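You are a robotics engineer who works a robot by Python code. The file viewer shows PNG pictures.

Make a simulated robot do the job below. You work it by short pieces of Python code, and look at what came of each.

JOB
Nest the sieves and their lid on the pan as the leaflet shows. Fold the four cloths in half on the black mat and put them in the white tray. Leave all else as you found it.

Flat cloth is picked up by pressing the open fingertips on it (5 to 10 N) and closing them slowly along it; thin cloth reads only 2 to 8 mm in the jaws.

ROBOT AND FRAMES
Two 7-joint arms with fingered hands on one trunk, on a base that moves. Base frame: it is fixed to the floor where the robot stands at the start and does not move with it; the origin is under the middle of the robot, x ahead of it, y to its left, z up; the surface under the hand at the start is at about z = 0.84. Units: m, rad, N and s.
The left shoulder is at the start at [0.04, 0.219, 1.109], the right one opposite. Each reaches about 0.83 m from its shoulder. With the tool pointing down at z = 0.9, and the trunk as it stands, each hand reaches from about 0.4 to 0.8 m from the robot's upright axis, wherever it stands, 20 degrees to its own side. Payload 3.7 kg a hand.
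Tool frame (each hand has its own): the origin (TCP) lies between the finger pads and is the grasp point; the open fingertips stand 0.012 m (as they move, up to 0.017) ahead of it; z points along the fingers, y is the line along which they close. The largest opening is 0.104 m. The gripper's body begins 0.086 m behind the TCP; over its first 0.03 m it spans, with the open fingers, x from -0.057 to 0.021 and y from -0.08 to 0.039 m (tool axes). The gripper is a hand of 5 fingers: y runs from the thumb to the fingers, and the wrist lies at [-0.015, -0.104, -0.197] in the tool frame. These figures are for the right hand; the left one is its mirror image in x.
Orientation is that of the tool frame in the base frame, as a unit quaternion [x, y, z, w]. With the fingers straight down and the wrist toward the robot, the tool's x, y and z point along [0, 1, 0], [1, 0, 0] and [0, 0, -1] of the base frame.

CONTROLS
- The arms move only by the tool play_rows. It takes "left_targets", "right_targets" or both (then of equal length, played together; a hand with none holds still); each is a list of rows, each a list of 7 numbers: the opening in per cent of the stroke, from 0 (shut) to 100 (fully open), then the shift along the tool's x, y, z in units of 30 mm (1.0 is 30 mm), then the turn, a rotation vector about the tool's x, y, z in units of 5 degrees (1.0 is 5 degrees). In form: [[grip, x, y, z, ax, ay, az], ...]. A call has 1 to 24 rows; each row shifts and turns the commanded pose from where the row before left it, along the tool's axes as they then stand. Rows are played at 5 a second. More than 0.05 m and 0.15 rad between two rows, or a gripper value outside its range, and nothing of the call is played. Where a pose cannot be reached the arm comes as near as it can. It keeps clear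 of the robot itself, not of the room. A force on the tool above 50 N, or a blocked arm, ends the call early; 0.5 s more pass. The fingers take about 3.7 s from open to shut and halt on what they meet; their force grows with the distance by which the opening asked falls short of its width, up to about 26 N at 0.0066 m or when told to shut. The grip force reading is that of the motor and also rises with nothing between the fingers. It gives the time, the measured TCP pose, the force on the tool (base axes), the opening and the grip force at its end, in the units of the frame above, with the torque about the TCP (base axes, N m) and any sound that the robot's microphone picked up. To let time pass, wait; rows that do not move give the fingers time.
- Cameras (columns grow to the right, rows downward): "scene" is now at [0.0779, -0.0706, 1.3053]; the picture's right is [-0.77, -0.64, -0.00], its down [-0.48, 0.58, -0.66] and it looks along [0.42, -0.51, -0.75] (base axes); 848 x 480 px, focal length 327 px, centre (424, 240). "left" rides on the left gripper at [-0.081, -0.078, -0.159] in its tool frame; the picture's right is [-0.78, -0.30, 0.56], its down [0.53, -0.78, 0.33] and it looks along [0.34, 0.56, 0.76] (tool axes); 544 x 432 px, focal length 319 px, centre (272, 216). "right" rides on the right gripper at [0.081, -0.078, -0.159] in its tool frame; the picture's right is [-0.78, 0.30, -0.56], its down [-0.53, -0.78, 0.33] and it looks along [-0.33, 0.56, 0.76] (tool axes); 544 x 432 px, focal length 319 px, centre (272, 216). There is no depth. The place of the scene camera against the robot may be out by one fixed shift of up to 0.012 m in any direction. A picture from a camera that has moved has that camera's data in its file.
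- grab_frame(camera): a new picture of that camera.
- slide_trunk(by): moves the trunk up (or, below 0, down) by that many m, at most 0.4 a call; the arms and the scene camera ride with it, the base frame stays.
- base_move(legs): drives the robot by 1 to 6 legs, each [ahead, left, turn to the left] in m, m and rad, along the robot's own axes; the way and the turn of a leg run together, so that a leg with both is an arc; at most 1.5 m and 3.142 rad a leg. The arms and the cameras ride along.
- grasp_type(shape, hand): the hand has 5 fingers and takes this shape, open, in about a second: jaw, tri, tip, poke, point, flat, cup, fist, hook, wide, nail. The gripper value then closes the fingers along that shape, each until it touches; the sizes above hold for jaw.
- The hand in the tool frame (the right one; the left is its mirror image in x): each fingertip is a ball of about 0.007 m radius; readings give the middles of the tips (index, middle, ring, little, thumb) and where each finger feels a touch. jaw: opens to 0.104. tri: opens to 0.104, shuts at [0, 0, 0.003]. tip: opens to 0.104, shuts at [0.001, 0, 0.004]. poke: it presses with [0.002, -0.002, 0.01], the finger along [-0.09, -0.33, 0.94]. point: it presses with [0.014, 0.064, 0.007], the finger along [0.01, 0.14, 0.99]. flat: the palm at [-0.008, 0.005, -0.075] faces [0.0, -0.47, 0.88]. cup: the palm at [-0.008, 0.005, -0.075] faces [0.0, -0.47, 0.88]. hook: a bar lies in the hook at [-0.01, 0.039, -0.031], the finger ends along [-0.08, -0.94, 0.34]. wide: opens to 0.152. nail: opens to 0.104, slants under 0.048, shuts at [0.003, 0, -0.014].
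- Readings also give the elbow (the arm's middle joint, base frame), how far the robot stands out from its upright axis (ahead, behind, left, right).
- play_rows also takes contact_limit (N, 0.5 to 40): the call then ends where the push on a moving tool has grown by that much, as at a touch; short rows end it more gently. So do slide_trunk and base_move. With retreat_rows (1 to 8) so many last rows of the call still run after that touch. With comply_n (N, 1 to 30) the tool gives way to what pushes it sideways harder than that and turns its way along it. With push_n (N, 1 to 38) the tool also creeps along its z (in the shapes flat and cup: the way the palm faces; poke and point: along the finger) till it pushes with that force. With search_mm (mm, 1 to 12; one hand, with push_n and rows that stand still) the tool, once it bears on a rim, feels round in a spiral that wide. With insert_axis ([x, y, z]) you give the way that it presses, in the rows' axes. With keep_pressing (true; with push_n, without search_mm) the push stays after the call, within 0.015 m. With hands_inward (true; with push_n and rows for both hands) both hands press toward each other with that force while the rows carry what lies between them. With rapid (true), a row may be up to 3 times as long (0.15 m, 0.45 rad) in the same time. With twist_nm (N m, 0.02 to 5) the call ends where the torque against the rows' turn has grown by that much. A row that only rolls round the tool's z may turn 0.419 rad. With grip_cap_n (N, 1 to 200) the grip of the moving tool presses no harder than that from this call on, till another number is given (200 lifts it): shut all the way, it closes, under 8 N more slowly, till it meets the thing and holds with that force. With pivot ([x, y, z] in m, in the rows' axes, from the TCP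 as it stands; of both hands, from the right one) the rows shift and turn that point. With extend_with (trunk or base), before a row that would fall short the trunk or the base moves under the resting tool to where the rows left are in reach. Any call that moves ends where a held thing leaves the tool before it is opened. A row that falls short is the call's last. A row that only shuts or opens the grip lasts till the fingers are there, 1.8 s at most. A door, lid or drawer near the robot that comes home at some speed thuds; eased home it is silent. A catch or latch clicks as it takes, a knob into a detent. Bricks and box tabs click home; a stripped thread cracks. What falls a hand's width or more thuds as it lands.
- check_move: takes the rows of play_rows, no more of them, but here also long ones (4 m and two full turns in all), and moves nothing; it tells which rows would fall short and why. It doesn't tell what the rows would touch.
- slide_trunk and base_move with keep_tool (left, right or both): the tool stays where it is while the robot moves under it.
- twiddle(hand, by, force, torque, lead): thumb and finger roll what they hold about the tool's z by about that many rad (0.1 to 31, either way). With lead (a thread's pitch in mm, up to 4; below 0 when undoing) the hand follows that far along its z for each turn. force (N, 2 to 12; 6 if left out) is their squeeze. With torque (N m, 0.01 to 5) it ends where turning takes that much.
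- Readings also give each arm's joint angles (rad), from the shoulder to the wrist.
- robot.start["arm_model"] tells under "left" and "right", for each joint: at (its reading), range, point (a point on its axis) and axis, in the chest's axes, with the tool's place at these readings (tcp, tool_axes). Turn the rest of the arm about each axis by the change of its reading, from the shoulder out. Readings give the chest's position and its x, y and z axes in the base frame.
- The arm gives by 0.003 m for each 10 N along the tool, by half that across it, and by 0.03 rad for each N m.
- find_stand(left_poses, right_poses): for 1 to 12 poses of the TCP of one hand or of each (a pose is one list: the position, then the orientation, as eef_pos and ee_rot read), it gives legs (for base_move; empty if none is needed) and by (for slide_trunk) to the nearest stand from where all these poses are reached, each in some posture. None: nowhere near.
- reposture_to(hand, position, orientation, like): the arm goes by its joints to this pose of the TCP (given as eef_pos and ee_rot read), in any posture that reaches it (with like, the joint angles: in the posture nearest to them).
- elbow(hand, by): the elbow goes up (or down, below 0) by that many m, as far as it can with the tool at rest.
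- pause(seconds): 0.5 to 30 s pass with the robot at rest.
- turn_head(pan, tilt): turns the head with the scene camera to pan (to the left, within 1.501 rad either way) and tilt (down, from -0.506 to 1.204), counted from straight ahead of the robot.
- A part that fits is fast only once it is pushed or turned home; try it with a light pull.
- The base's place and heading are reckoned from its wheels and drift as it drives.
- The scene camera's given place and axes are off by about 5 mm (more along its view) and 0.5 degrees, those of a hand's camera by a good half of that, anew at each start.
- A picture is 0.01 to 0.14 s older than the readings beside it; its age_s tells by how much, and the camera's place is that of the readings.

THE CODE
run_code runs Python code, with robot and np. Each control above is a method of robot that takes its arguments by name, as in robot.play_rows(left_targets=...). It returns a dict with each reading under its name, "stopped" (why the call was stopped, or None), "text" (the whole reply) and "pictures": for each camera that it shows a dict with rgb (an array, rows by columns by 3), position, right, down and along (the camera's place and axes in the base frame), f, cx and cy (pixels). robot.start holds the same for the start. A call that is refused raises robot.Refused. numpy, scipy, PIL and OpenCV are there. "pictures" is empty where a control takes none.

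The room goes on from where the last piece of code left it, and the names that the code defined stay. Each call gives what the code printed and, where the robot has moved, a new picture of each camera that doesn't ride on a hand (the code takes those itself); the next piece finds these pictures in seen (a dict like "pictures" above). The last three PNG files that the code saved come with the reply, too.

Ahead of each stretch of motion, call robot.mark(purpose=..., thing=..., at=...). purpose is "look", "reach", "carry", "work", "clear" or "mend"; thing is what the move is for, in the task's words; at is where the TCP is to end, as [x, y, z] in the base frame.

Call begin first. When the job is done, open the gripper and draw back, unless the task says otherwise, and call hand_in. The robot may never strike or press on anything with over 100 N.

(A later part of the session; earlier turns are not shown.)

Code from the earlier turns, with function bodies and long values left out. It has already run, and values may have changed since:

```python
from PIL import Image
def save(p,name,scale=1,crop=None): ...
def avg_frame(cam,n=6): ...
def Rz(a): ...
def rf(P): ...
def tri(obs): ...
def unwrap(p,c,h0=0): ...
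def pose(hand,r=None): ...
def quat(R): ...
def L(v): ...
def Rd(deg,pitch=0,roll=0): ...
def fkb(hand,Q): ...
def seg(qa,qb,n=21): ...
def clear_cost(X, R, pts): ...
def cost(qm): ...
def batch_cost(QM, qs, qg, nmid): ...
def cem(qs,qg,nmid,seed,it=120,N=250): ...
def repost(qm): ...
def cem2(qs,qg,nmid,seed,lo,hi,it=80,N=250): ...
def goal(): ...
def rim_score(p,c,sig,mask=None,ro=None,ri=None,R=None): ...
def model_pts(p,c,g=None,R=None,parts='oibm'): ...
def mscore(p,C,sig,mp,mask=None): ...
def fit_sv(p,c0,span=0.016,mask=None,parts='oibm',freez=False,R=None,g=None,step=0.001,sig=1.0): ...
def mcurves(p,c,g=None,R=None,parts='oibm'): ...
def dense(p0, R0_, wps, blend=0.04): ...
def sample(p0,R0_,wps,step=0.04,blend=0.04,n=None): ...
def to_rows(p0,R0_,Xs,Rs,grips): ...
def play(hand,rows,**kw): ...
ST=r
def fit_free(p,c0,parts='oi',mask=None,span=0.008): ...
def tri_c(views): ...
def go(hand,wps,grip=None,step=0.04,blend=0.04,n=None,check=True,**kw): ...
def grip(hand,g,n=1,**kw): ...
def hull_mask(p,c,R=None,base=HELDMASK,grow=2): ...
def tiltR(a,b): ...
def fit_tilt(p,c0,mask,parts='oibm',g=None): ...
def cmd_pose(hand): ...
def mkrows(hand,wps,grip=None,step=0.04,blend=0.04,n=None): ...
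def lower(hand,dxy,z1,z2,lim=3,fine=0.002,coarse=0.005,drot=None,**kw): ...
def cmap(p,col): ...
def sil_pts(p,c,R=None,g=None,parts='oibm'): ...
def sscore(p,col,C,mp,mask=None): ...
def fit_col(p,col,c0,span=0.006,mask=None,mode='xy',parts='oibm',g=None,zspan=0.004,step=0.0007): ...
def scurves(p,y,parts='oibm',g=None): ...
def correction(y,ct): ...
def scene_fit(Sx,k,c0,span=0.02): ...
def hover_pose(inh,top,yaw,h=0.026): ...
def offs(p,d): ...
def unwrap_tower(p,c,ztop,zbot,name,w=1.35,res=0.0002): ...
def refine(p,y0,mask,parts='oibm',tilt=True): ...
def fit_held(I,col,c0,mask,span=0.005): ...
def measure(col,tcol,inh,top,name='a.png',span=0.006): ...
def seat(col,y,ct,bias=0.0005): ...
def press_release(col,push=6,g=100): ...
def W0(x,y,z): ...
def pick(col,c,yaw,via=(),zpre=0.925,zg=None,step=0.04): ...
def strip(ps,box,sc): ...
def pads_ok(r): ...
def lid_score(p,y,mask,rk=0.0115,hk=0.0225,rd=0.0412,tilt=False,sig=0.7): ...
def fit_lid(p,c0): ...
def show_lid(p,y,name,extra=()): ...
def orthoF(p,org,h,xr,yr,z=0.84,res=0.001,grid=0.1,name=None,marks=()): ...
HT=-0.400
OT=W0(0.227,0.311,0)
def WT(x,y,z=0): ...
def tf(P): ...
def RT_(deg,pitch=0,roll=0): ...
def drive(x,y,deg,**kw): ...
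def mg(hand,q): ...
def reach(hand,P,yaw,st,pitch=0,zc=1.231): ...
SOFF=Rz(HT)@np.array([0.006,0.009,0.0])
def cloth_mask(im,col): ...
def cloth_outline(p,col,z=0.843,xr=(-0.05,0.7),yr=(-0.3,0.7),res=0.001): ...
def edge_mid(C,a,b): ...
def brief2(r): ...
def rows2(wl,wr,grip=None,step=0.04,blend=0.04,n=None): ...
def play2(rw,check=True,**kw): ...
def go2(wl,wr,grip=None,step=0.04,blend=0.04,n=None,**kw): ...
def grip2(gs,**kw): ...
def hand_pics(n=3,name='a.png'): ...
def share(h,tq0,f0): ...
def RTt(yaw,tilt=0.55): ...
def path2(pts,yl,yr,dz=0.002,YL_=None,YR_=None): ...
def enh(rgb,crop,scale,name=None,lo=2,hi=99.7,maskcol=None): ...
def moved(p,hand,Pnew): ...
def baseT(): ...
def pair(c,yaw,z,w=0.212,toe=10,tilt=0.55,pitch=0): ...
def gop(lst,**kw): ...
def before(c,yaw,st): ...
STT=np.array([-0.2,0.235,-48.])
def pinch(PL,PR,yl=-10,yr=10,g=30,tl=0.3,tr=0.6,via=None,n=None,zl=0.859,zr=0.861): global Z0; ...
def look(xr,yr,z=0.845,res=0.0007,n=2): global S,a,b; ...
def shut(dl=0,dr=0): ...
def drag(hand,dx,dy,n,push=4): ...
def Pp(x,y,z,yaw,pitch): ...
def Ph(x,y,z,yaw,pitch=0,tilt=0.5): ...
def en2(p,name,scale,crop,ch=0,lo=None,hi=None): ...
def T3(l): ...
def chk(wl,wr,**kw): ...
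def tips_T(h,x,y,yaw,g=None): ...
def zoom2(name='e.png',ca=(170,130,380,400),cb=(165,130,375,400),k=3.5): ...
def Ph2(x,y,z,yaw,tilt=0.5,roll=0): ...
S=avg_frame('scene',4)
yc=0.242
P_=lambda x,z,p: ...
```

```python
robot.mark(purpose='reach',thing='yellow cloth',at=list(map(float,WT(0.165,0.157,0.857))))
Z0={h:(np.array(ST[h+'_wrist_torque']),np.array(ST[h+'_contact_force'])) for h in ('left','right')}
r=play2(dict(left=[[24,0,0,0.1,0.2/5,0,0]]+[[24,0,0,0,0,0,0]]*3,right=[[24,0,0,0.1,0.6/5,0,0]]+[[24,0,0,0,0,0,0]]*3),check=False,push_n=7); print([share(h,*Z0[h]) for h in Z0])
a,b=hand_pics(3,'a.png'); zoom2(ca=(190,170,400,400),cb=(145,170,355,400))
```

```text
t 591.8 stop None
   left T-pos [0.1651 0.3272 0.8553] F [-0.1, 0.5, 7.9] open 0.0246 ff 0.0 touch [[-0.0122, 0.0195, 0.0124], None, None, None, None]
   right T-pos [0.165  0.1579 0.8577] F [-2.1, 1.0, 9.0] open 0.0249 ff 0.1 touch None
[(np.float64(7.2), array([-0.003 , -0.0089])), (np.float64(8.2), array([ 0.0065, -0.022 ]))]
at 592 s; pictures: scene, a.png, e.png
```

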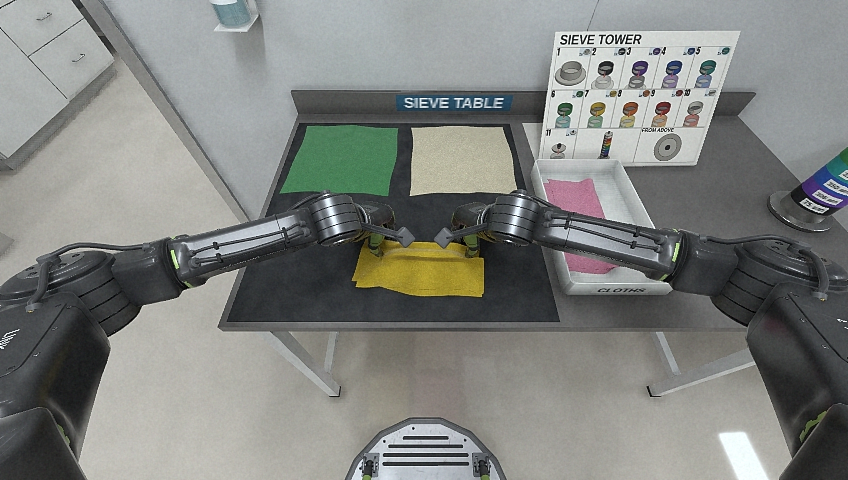

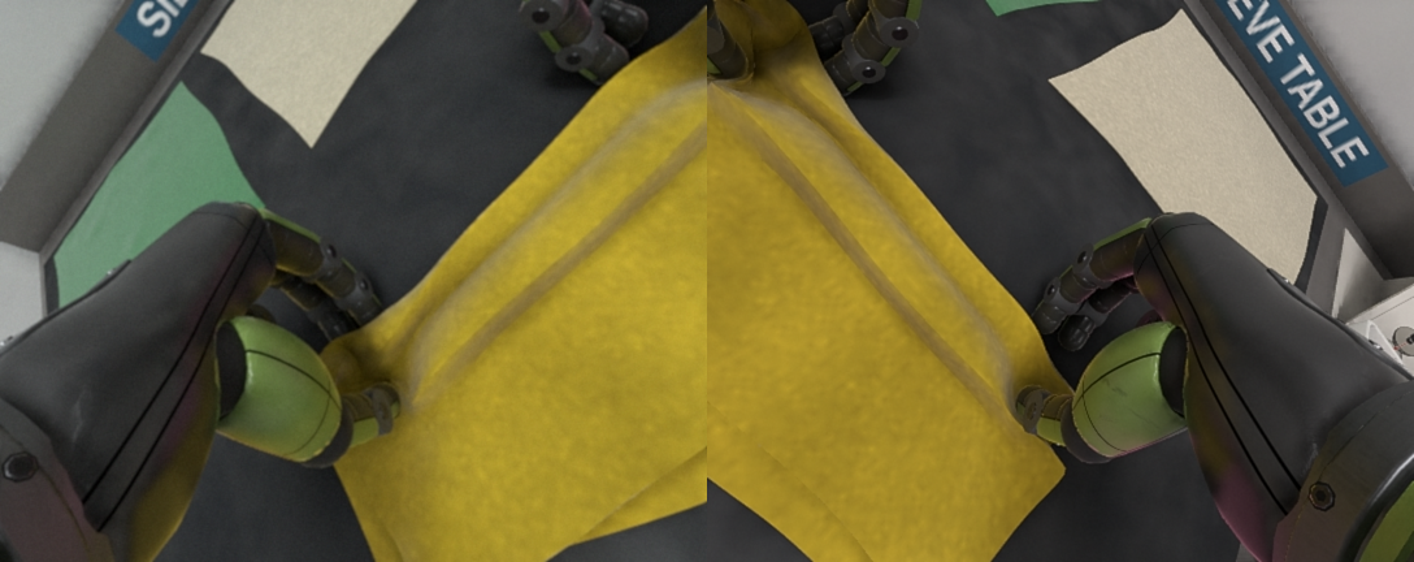

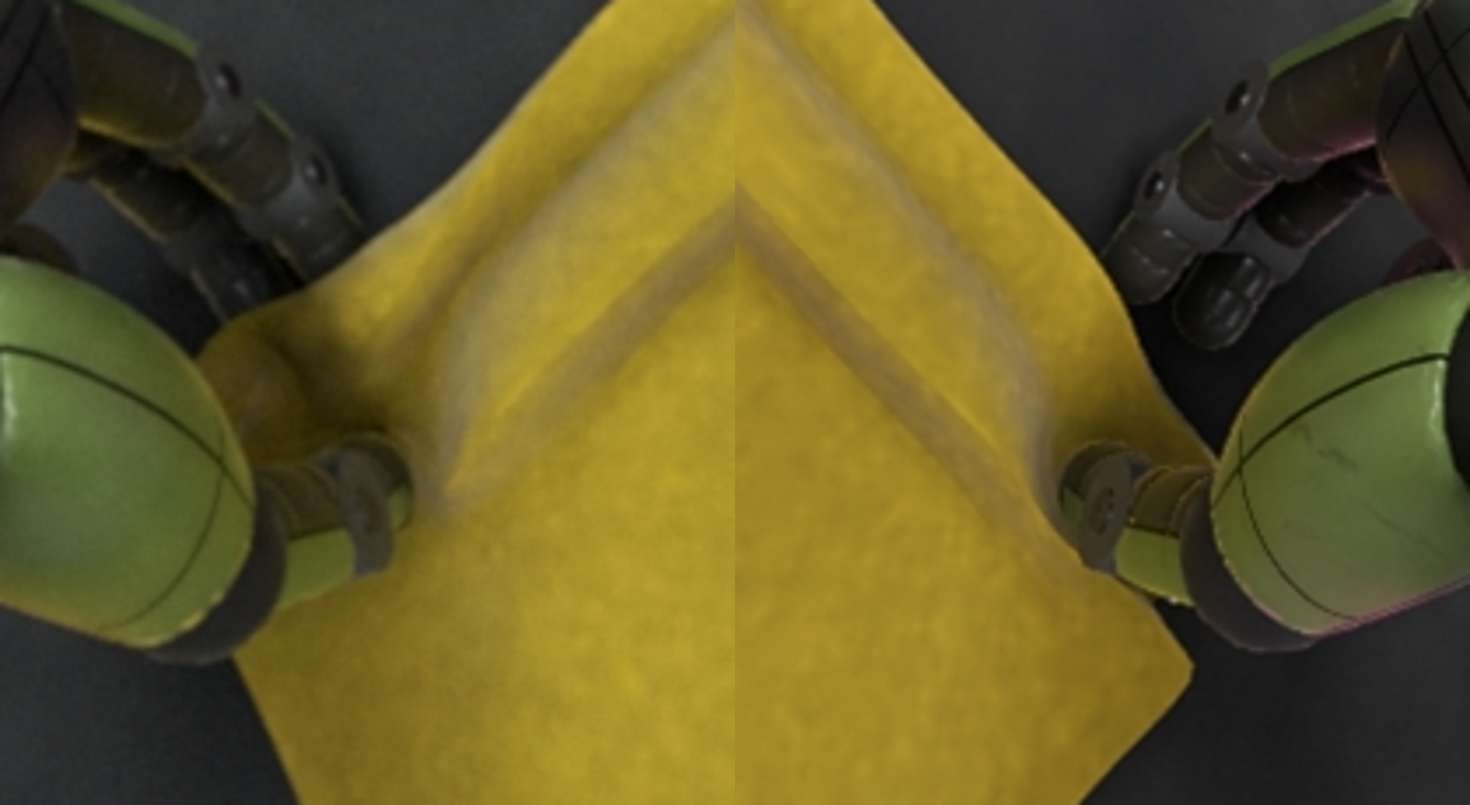

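```python
r=shut(0,0.7)
a,b=hand_pics(3,'a.png'); zoom2(ca=(190,170,400,400),cb=(145,170,355,400))
```

```text
t 594.3 stop None
   left T-pos [0.1654 0.3258 0.8557] F [0.0, -1.5, 6.8] open 0.0 ff 26.3 touch None
   right T-pos [0.1652 0.1587 0.8587] F [0.1, 2.3, 9.0] open 0.0 ff 26.5 touch None
[array([ 0.0032,  0.0041, -0.0091]), array([ 0.0021,  0.0032, -0.0053])]
at 594 s; pictures: scene, a.png, e.png
```

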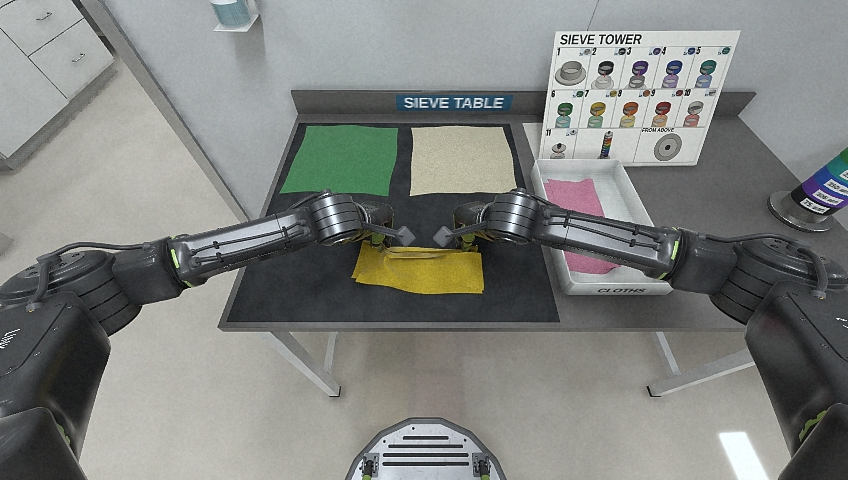

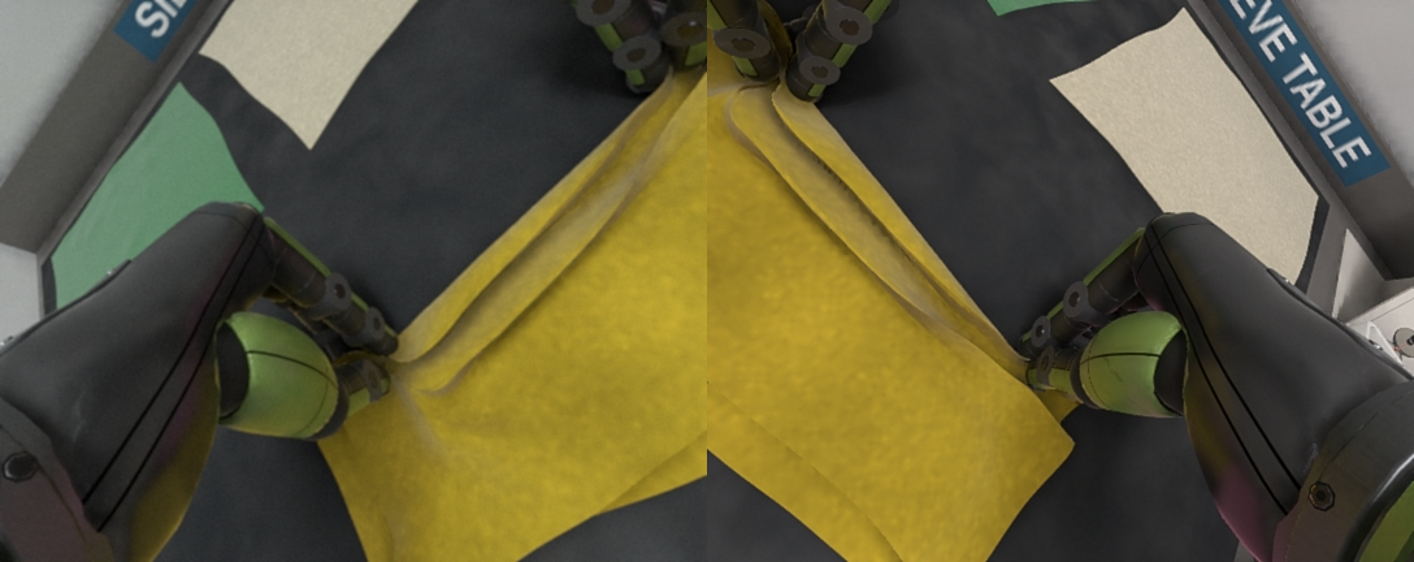

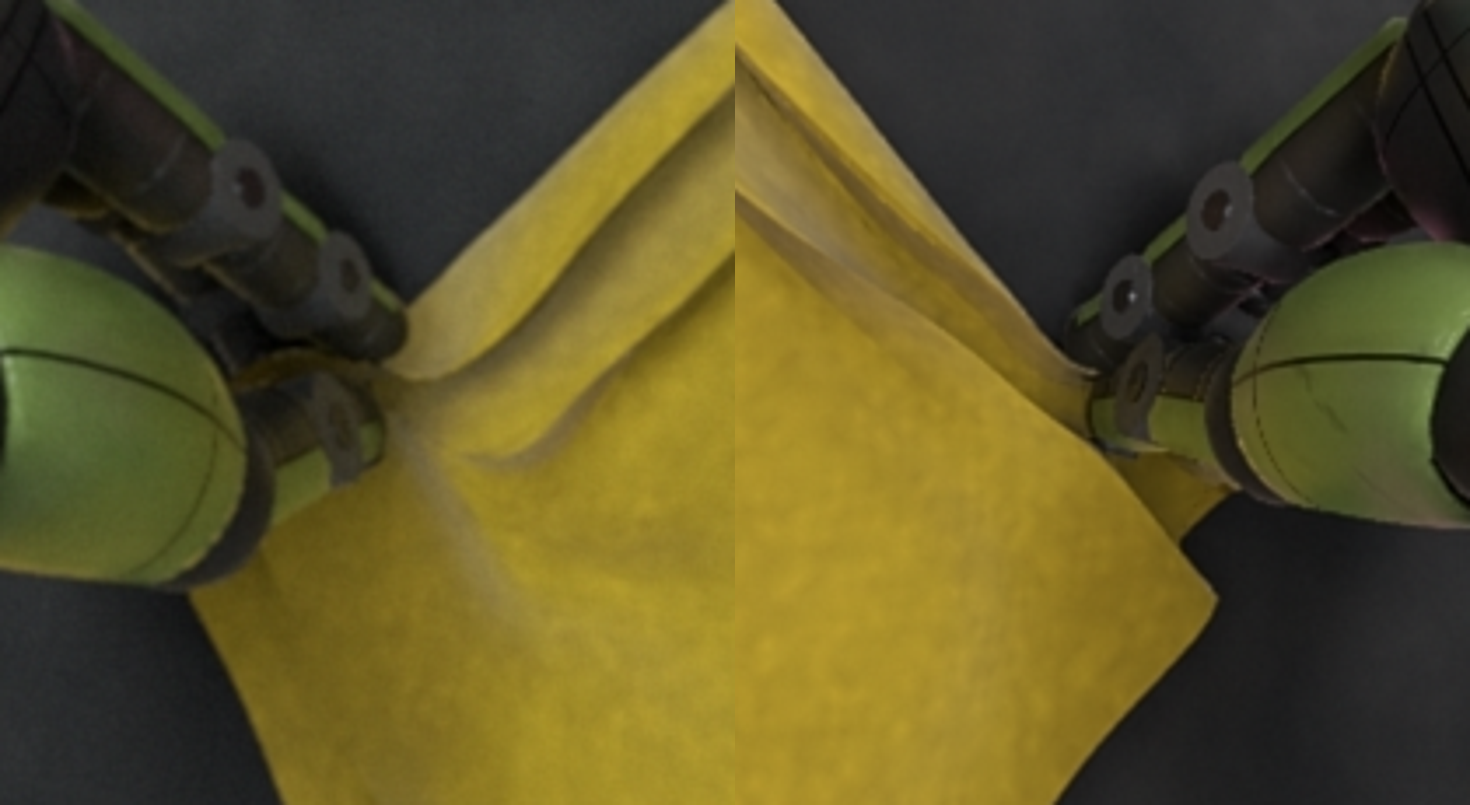

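```python
W=0.168
c,yaw=before((0.21,0.015),-90,STT); print(c,yaw)
robot.mark(purpose='carry',thing='yellow cloth',at=list(map(float,WT(0.21-W/2,-0.16,0.88))))
PP=lambda c,yaw,z,p=0: pair(c,yaw,z,w=W,toe=17,tilt=0.5,pitch=p)
r=gop([PP((0.155,0.242),0,0.92),PP((0.135,0.22),-8,0.99),PP(c,yaw,1.02)],n=14,blend=0.04)
print([np.round(np.array(r[h+'_fingertips'])[[0,1,4],1],4) for h in ('left','right')])
a,b=hand_pics(2,'a.png')
```

```text
[0.09973475 0.39322016] -42.17188733853925
t 597.6 stop None
   left T-pos [0.1565 0.4561 1.0205] F [-1.1, -1.2, 0.7] open 0.0 ff 25.8 touch None
   right T-pos [0.0429 0.3318 1.0228] F [1.0, 2.0, 0.5] open 0.0 ff 26.3 touch None
[array([ 0.0016,  0.0041, -0.0075]), array([ 0.0029,  0.0014, -0.0049])]
at 598 s; pictures: scene, a.png
```

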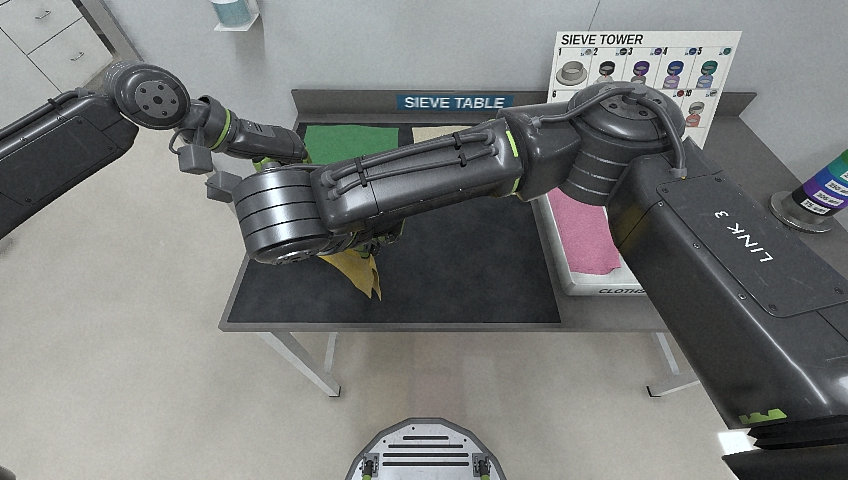

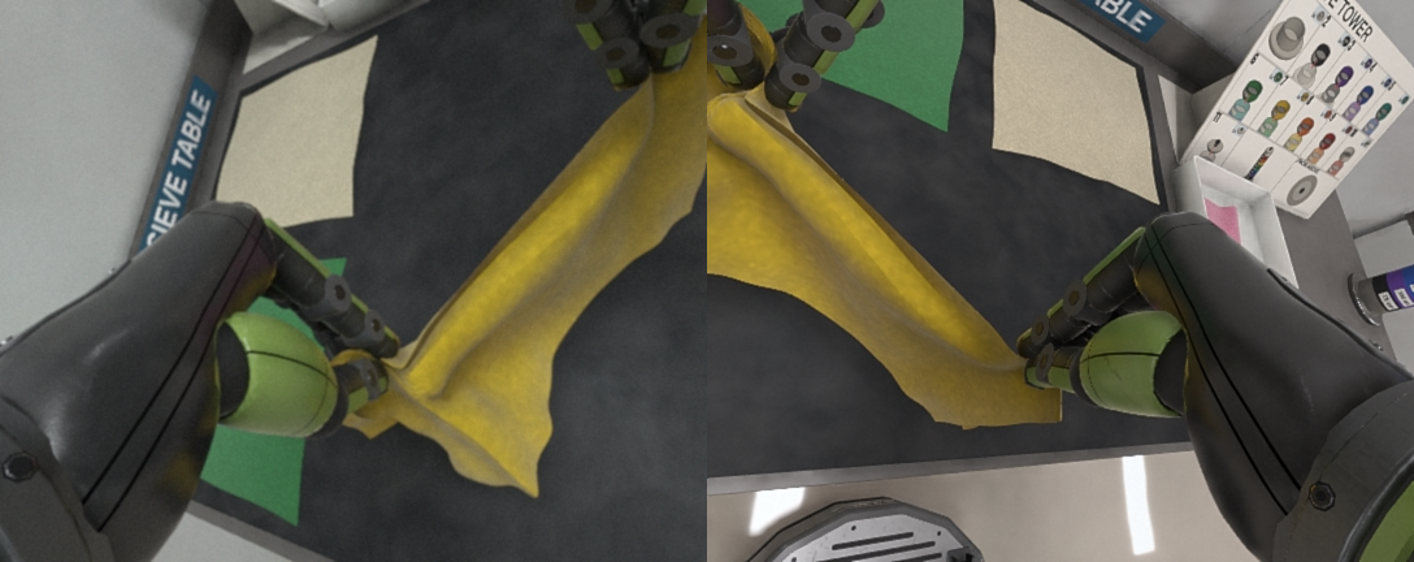

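```python
r=drive(*STT)
brief2(r); a,b=hand_pics(3,'a.png'); S=avg_frame('scene',3); save(S,'s.png',2)
```

```text
leg [ 0.131  0.056 -0.835]
t 601.1 None at [-0.197  0.237  0.   ] -47.1
t 601.1 stop None
   left T-pos [0.298  0.0263 1.021 ] F [-1.2, -0.1, 0.5] open 0.0 ff 26.6 touch None
   right T-pos [0.1294 0.0244 1.0228] F [2.1, 0.7, 0.6] open 0.0 ff 26.1 touch None
at 602 s; pictures: scene, a.png, s.png
```

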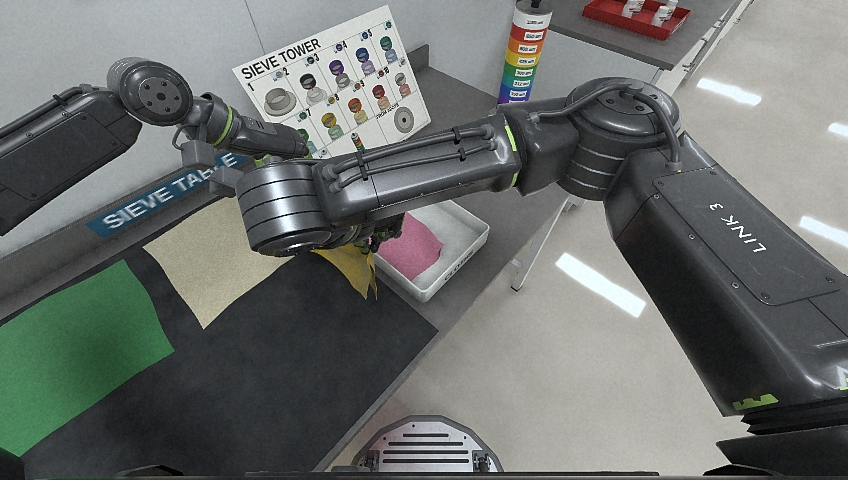

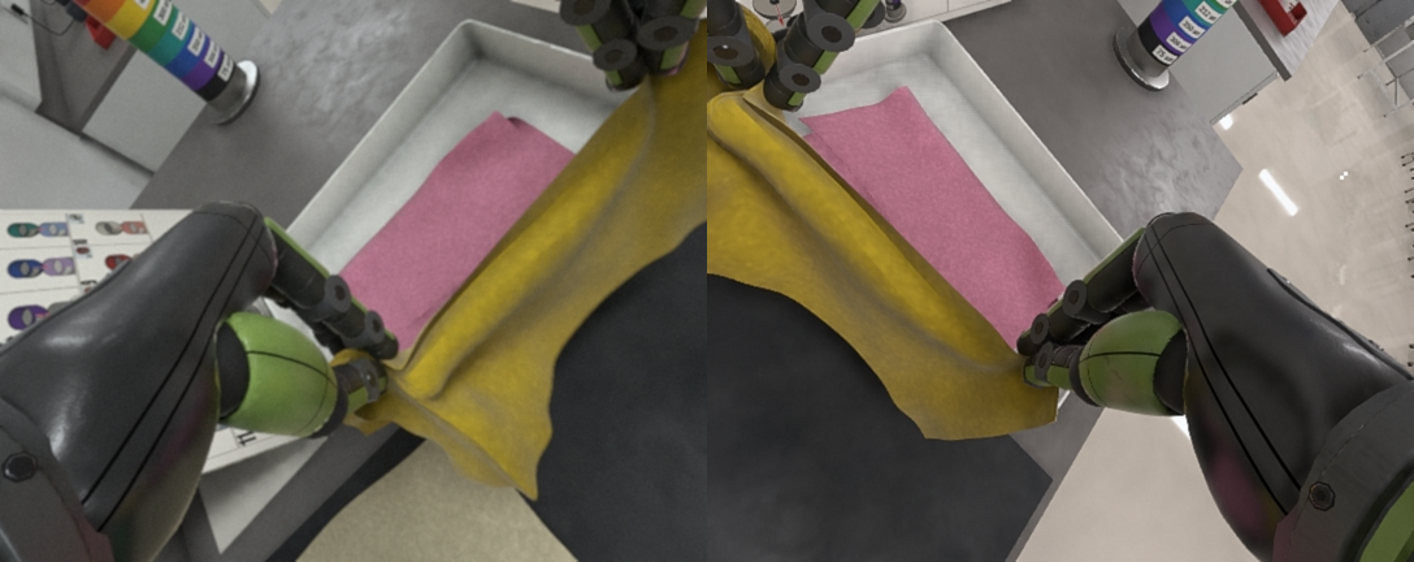

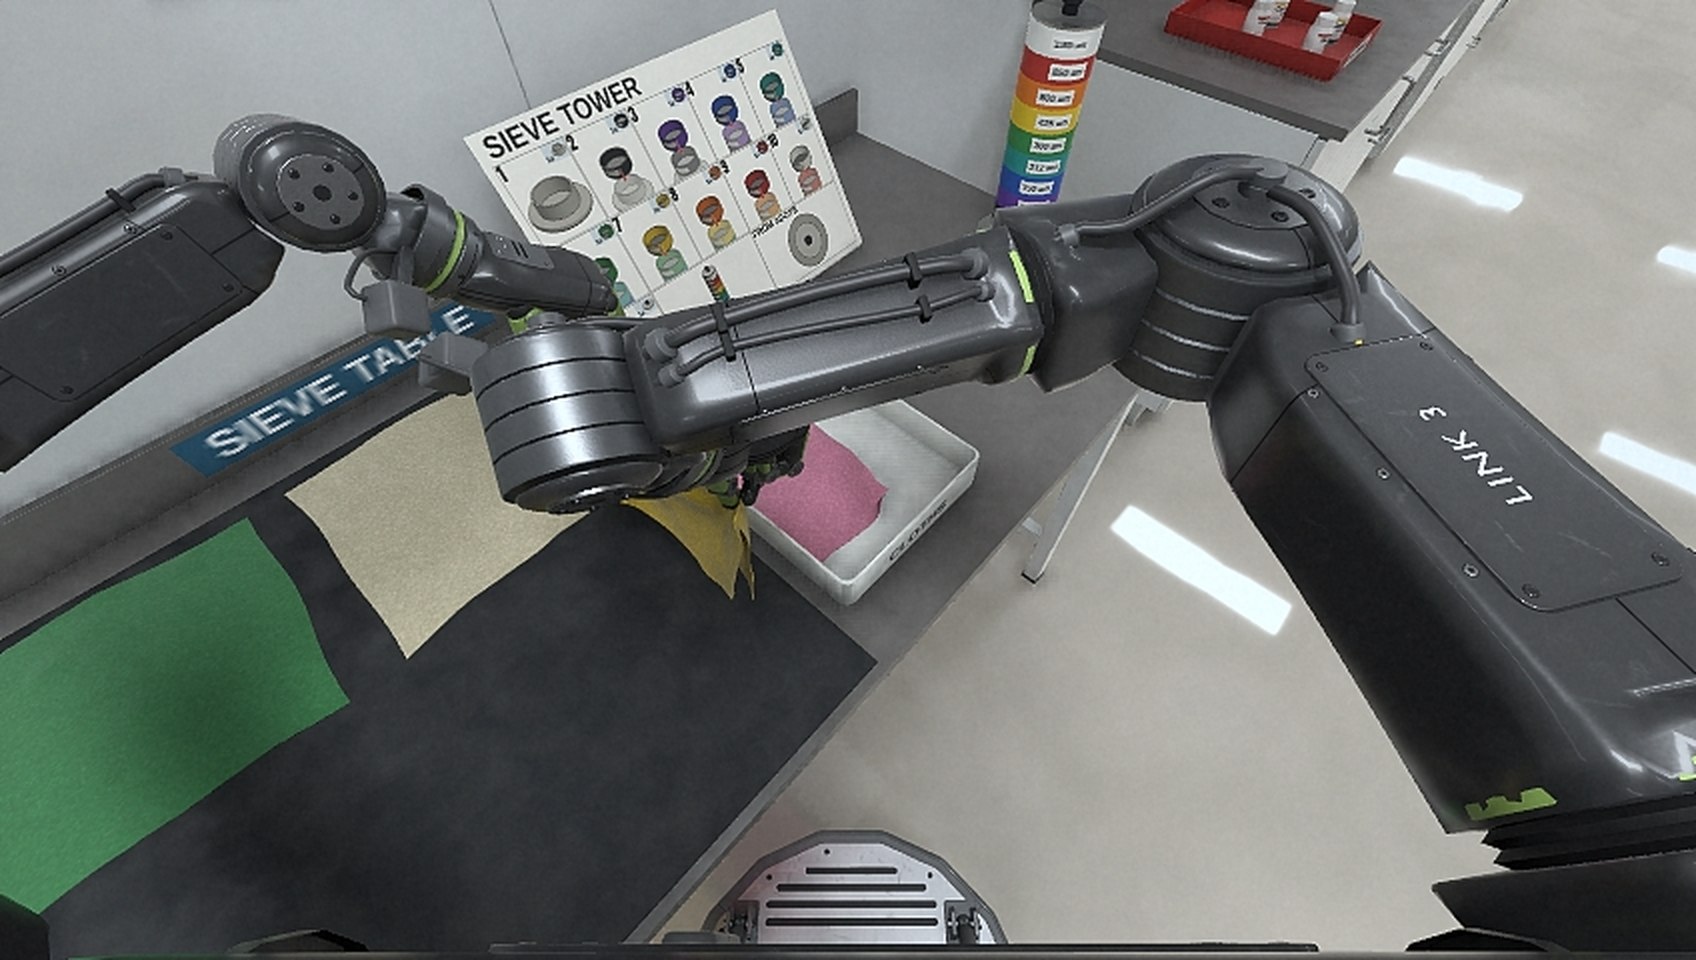

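```python
a=avg_frame('left',8); save(a,'b.png',5,(240,240,460,410))
Image.fromarray(np.hstack([orthoF(p,OT,HT,(0.0,0.45),(-0.28,0.08),z=0.893,res=0.0007,grid=0.05) for p in (a,offs(S,SOFF),b)])).save('o.png')
```

```text
at 602 s; pictures: b.png, o.png
```

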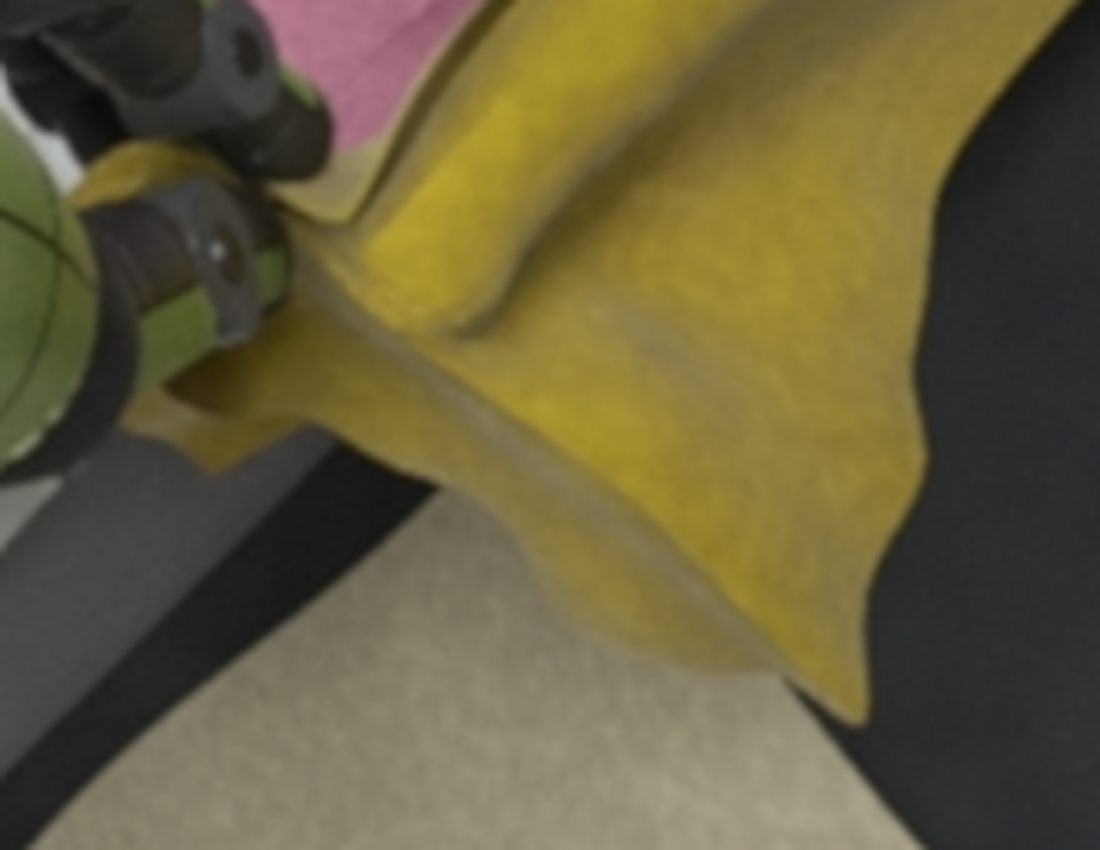

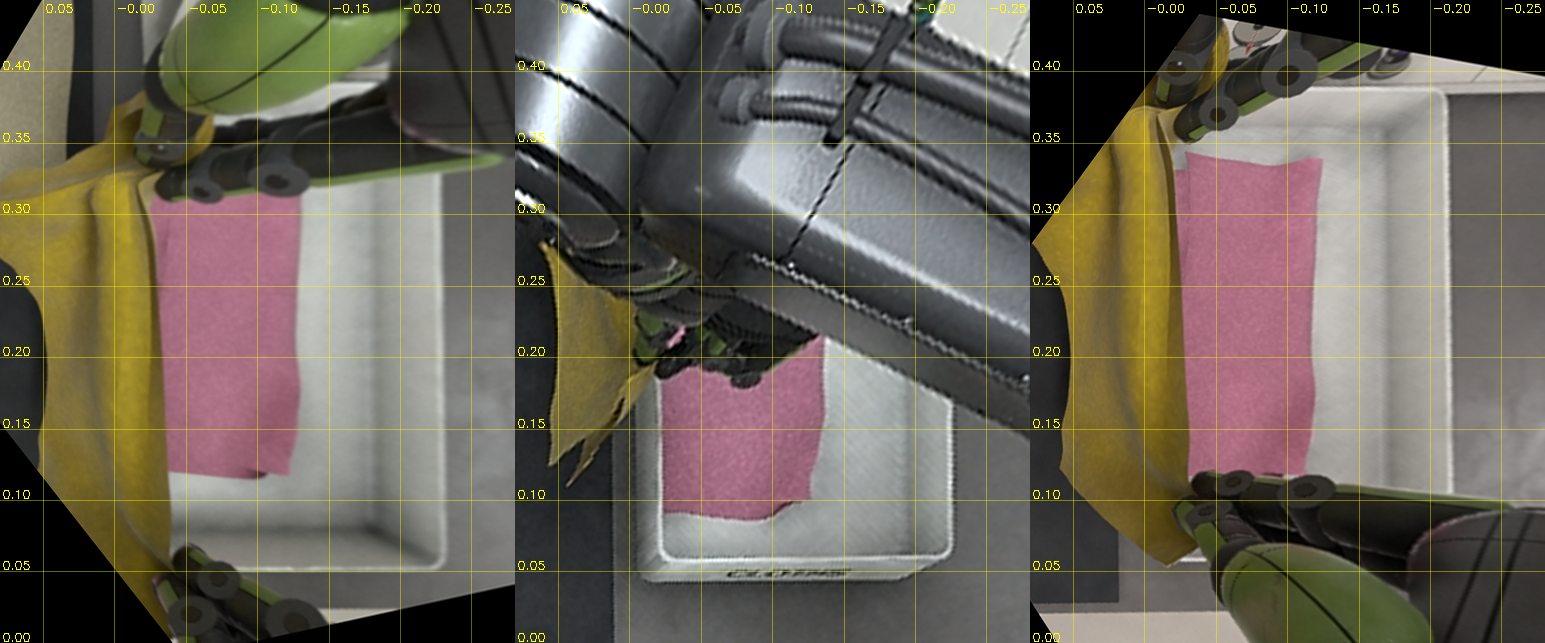

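```python
xc=0.209
r=gop([PP((xc,0.018),-90,0.96),PP((xc,-0.045),-90,0.935),PP((xc,-0.115),-90,0.905),PP((xc,-0.163),-90,0.872)],n=16,blend=0.025)
look((0.03,0.42),(-0.26,0.02),z=0.85,res=0.0007,n=4)
```

```text
t 605.5 stop None
   left T-pos [ 0.2935 -0.1632  0.8705] F [-2.3, 0.7, 0.7] open 0.0 ff 26.1 touch None
   right T-pos [ 0.1253 -0.1627  0.8733] F [3.1, 0.5, 0.7] open 0.0 ff 25.8 touch None
at 605 s; pictures: scene, a.png, o.png
```

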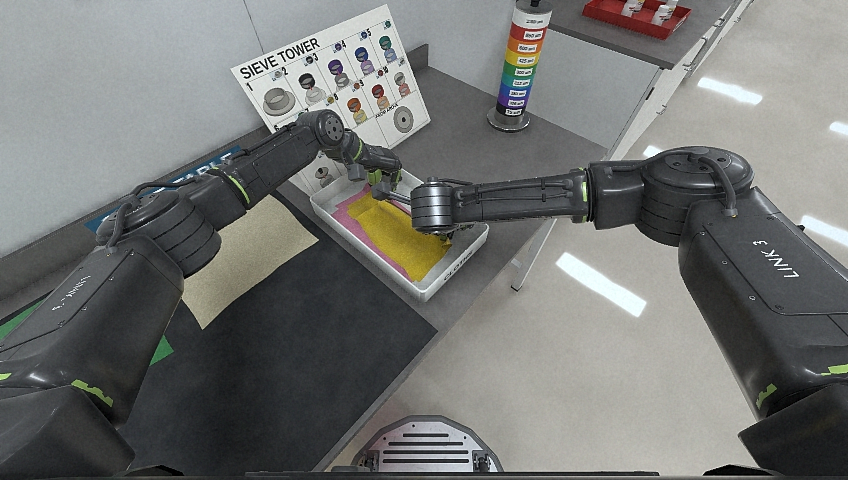

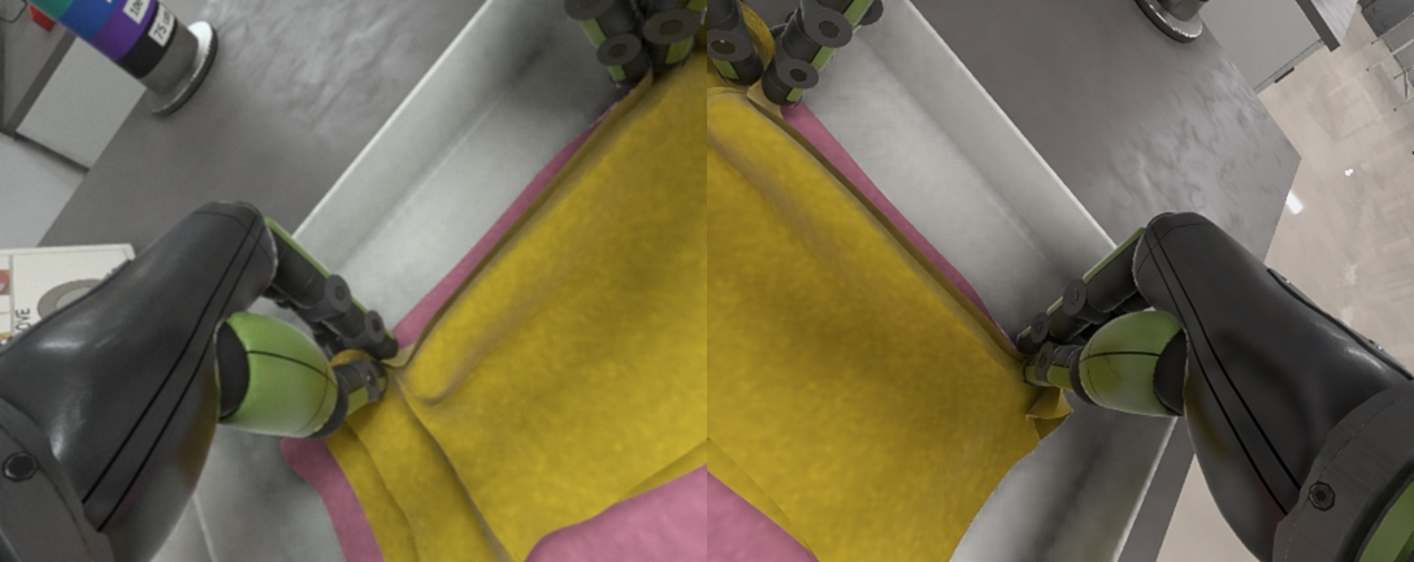

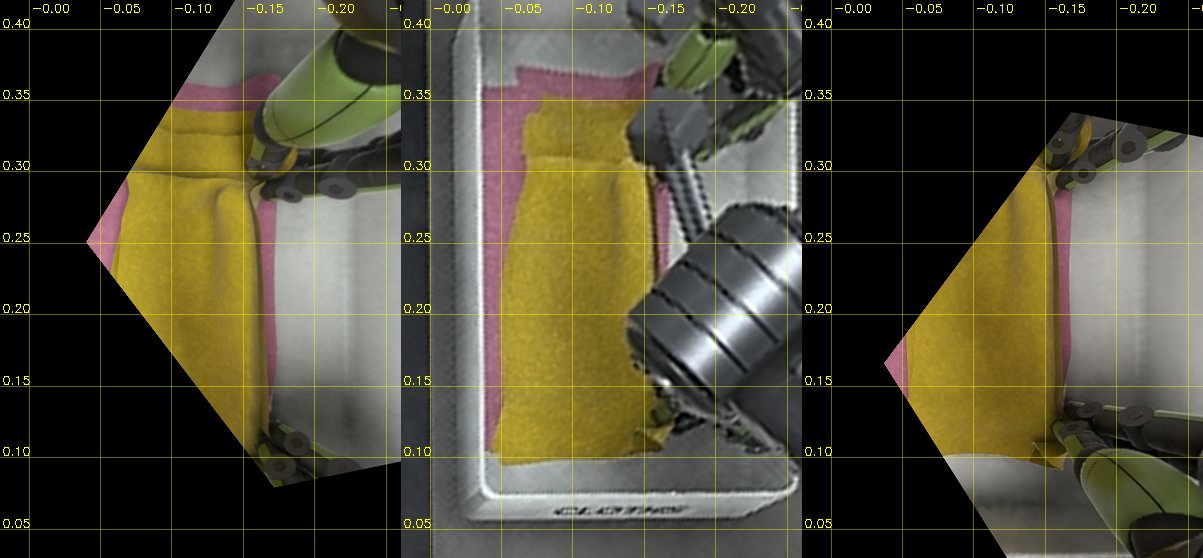

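```python
S=avg_frame('scene',12); save(S,'s.png',10,(320,175,460,295)); enh(S['rgb'],(320,175,460,295),10,'e.png',maskcol=None)
```

```text
at 605 s; pictures: s.png, e.png
```

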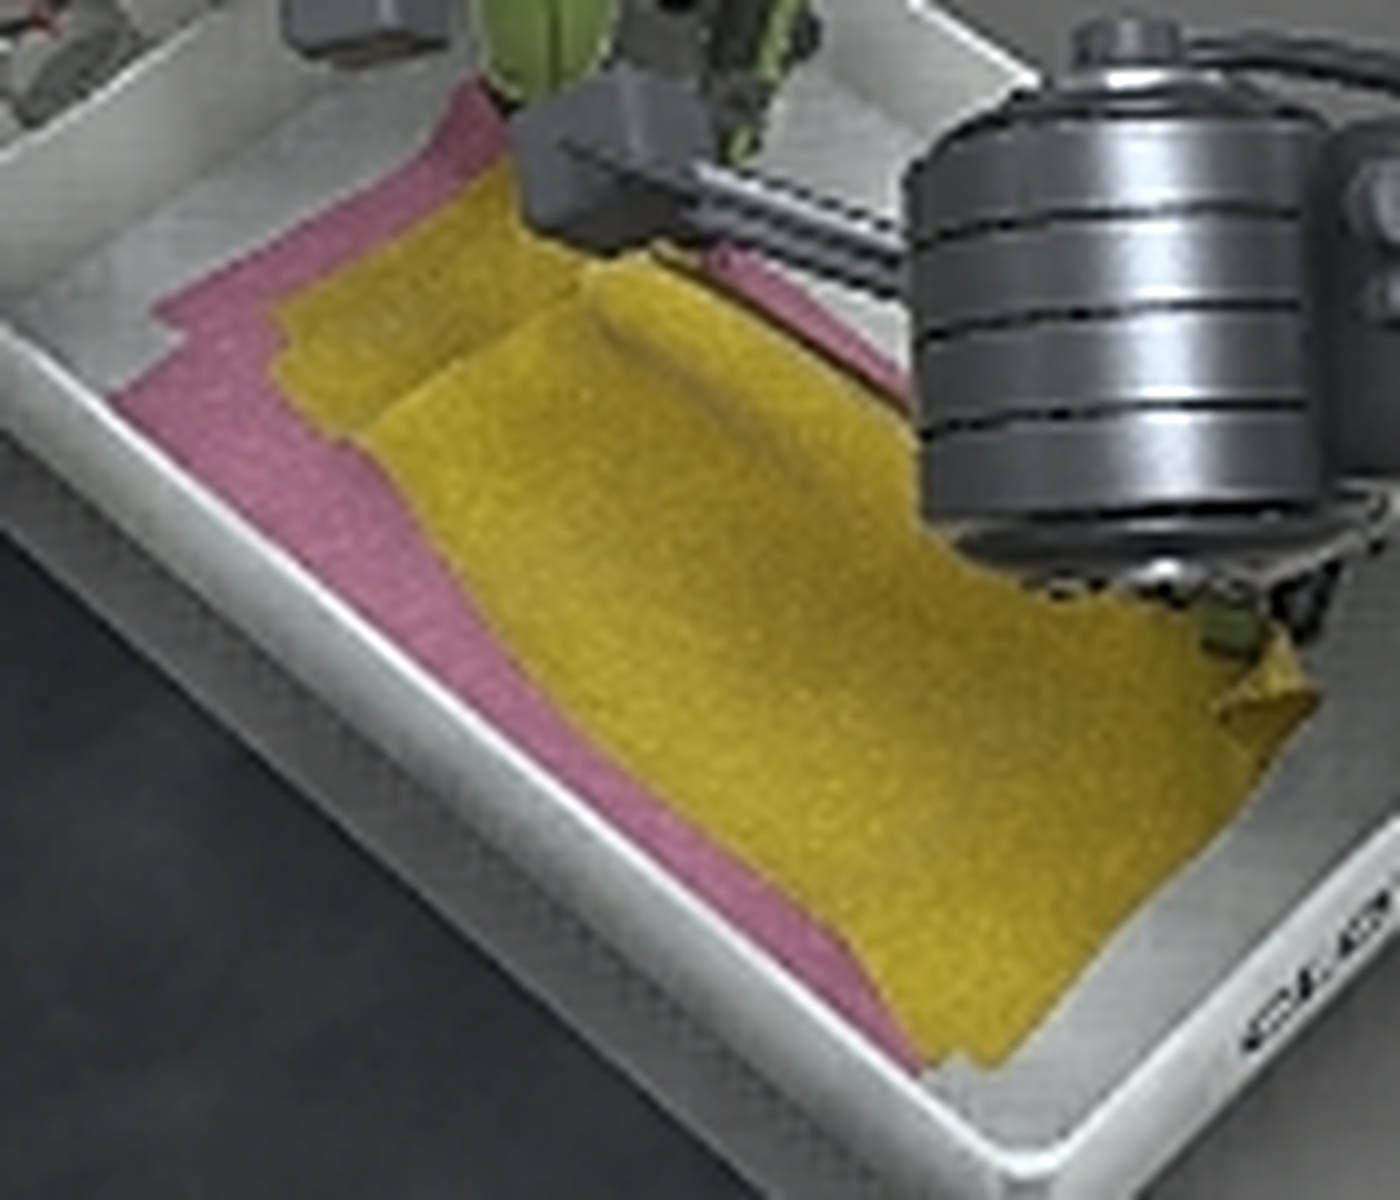

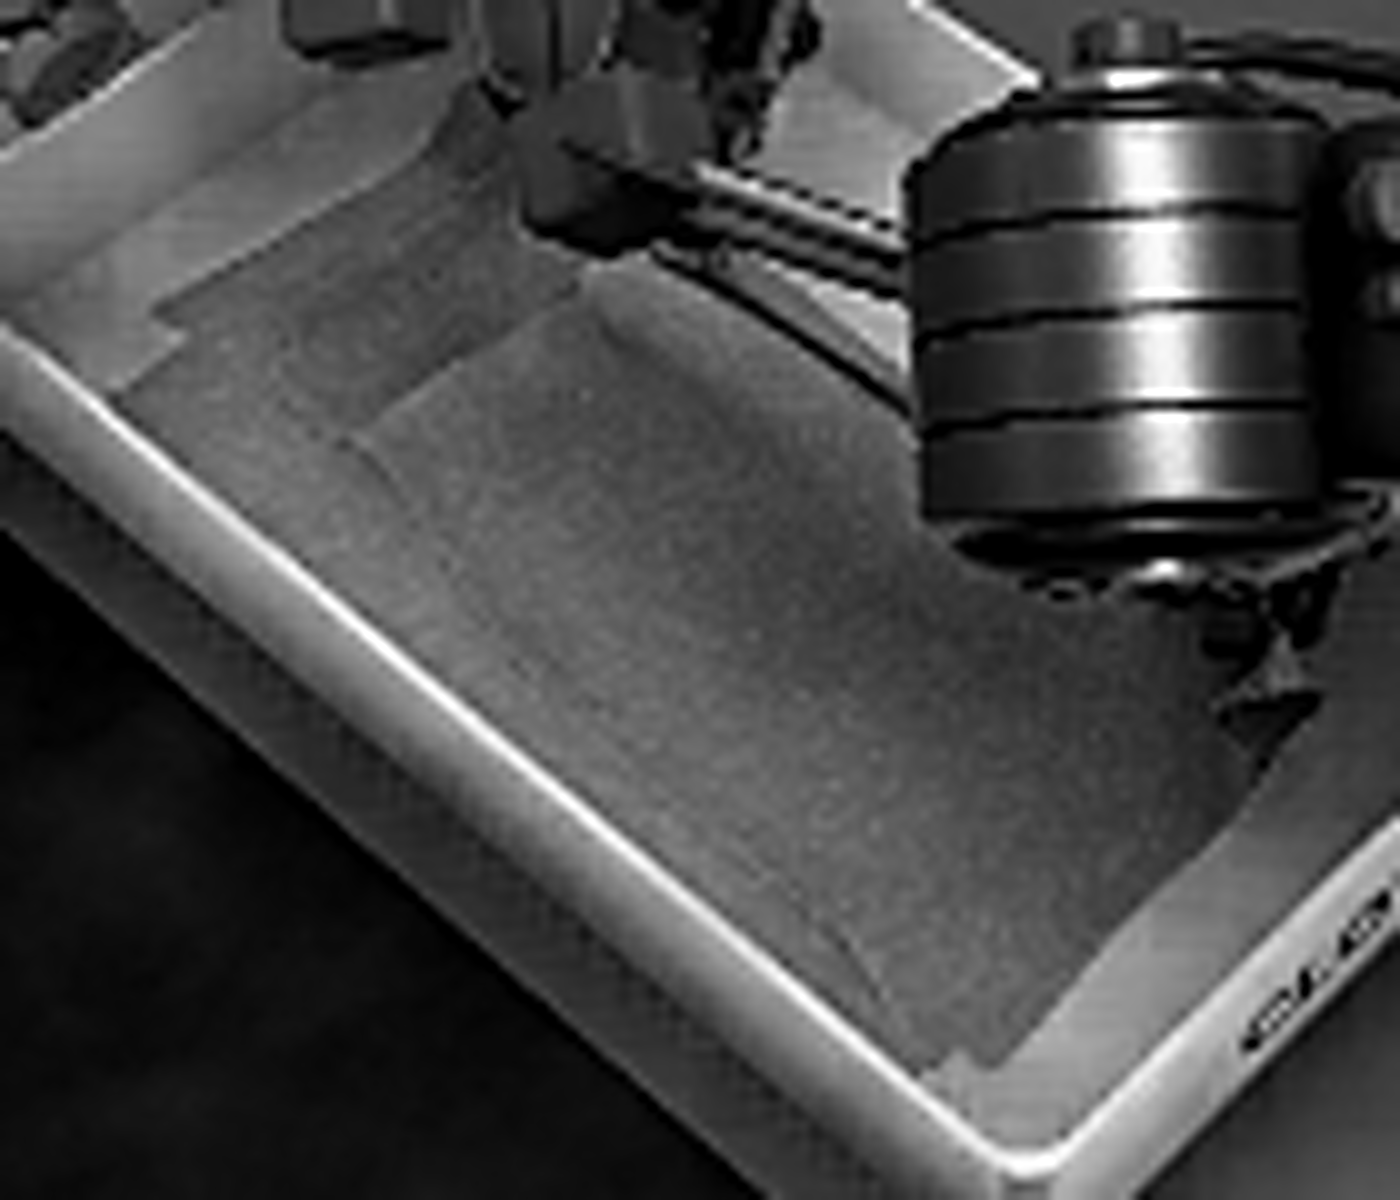

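```python
robot.mark(purpose='clear',thing='yellow cloth',at=list(map(float,WT(0.1,-0.16,1.0))))
STB=(-0.2,0.148,0)
c,yaw=before((0.27,0.148),0,STB); print(c,yaw)
r=grip2([28])
r=gop([PP((xc,-0.165),-90,0.93),pair((0.19,-0.15),-80,0.985,w=0.19,toe=14),pair(c,yaw,1.0,w=0.21,toe=10)],grip=lambda f:28+16*min(1,max(0,(f-0.2)/0.5)),n=12,blend=0.03)
look((0.03,0.42),(-0.26,0.02),z=0.85,res=0.0007,n=4); save(S,'s.png',2)
```

```text
[ 0.12285612 -0.10723466] -47.09713075975367
t 607.3 stop None
   left T-pos [ 0.2926 -0.1634  0.8717] F [0.4, -0.6, 0.6] open 0.0316 ff 0.1 touch None
   right T-pos [ 0.1244 -0.1627  0.8732] F [0.6, 1.5, 0.4] open 0.0302 ff 0.0 touch None
t 610.3 stop None
   left T-pos [ 0.1993 -0.0366  1.0006] F [0.4, -0.5, 0.7] open 0.0455 ff 0.1 touch None
   right T-pos [ 0.0465 -0.1786  1.0019] F [0.5, 1.3, 0.5] open 0.0447 ff 0.1 touch None
at 610 s; pictures: scene, a.png, o.png, s.png
```

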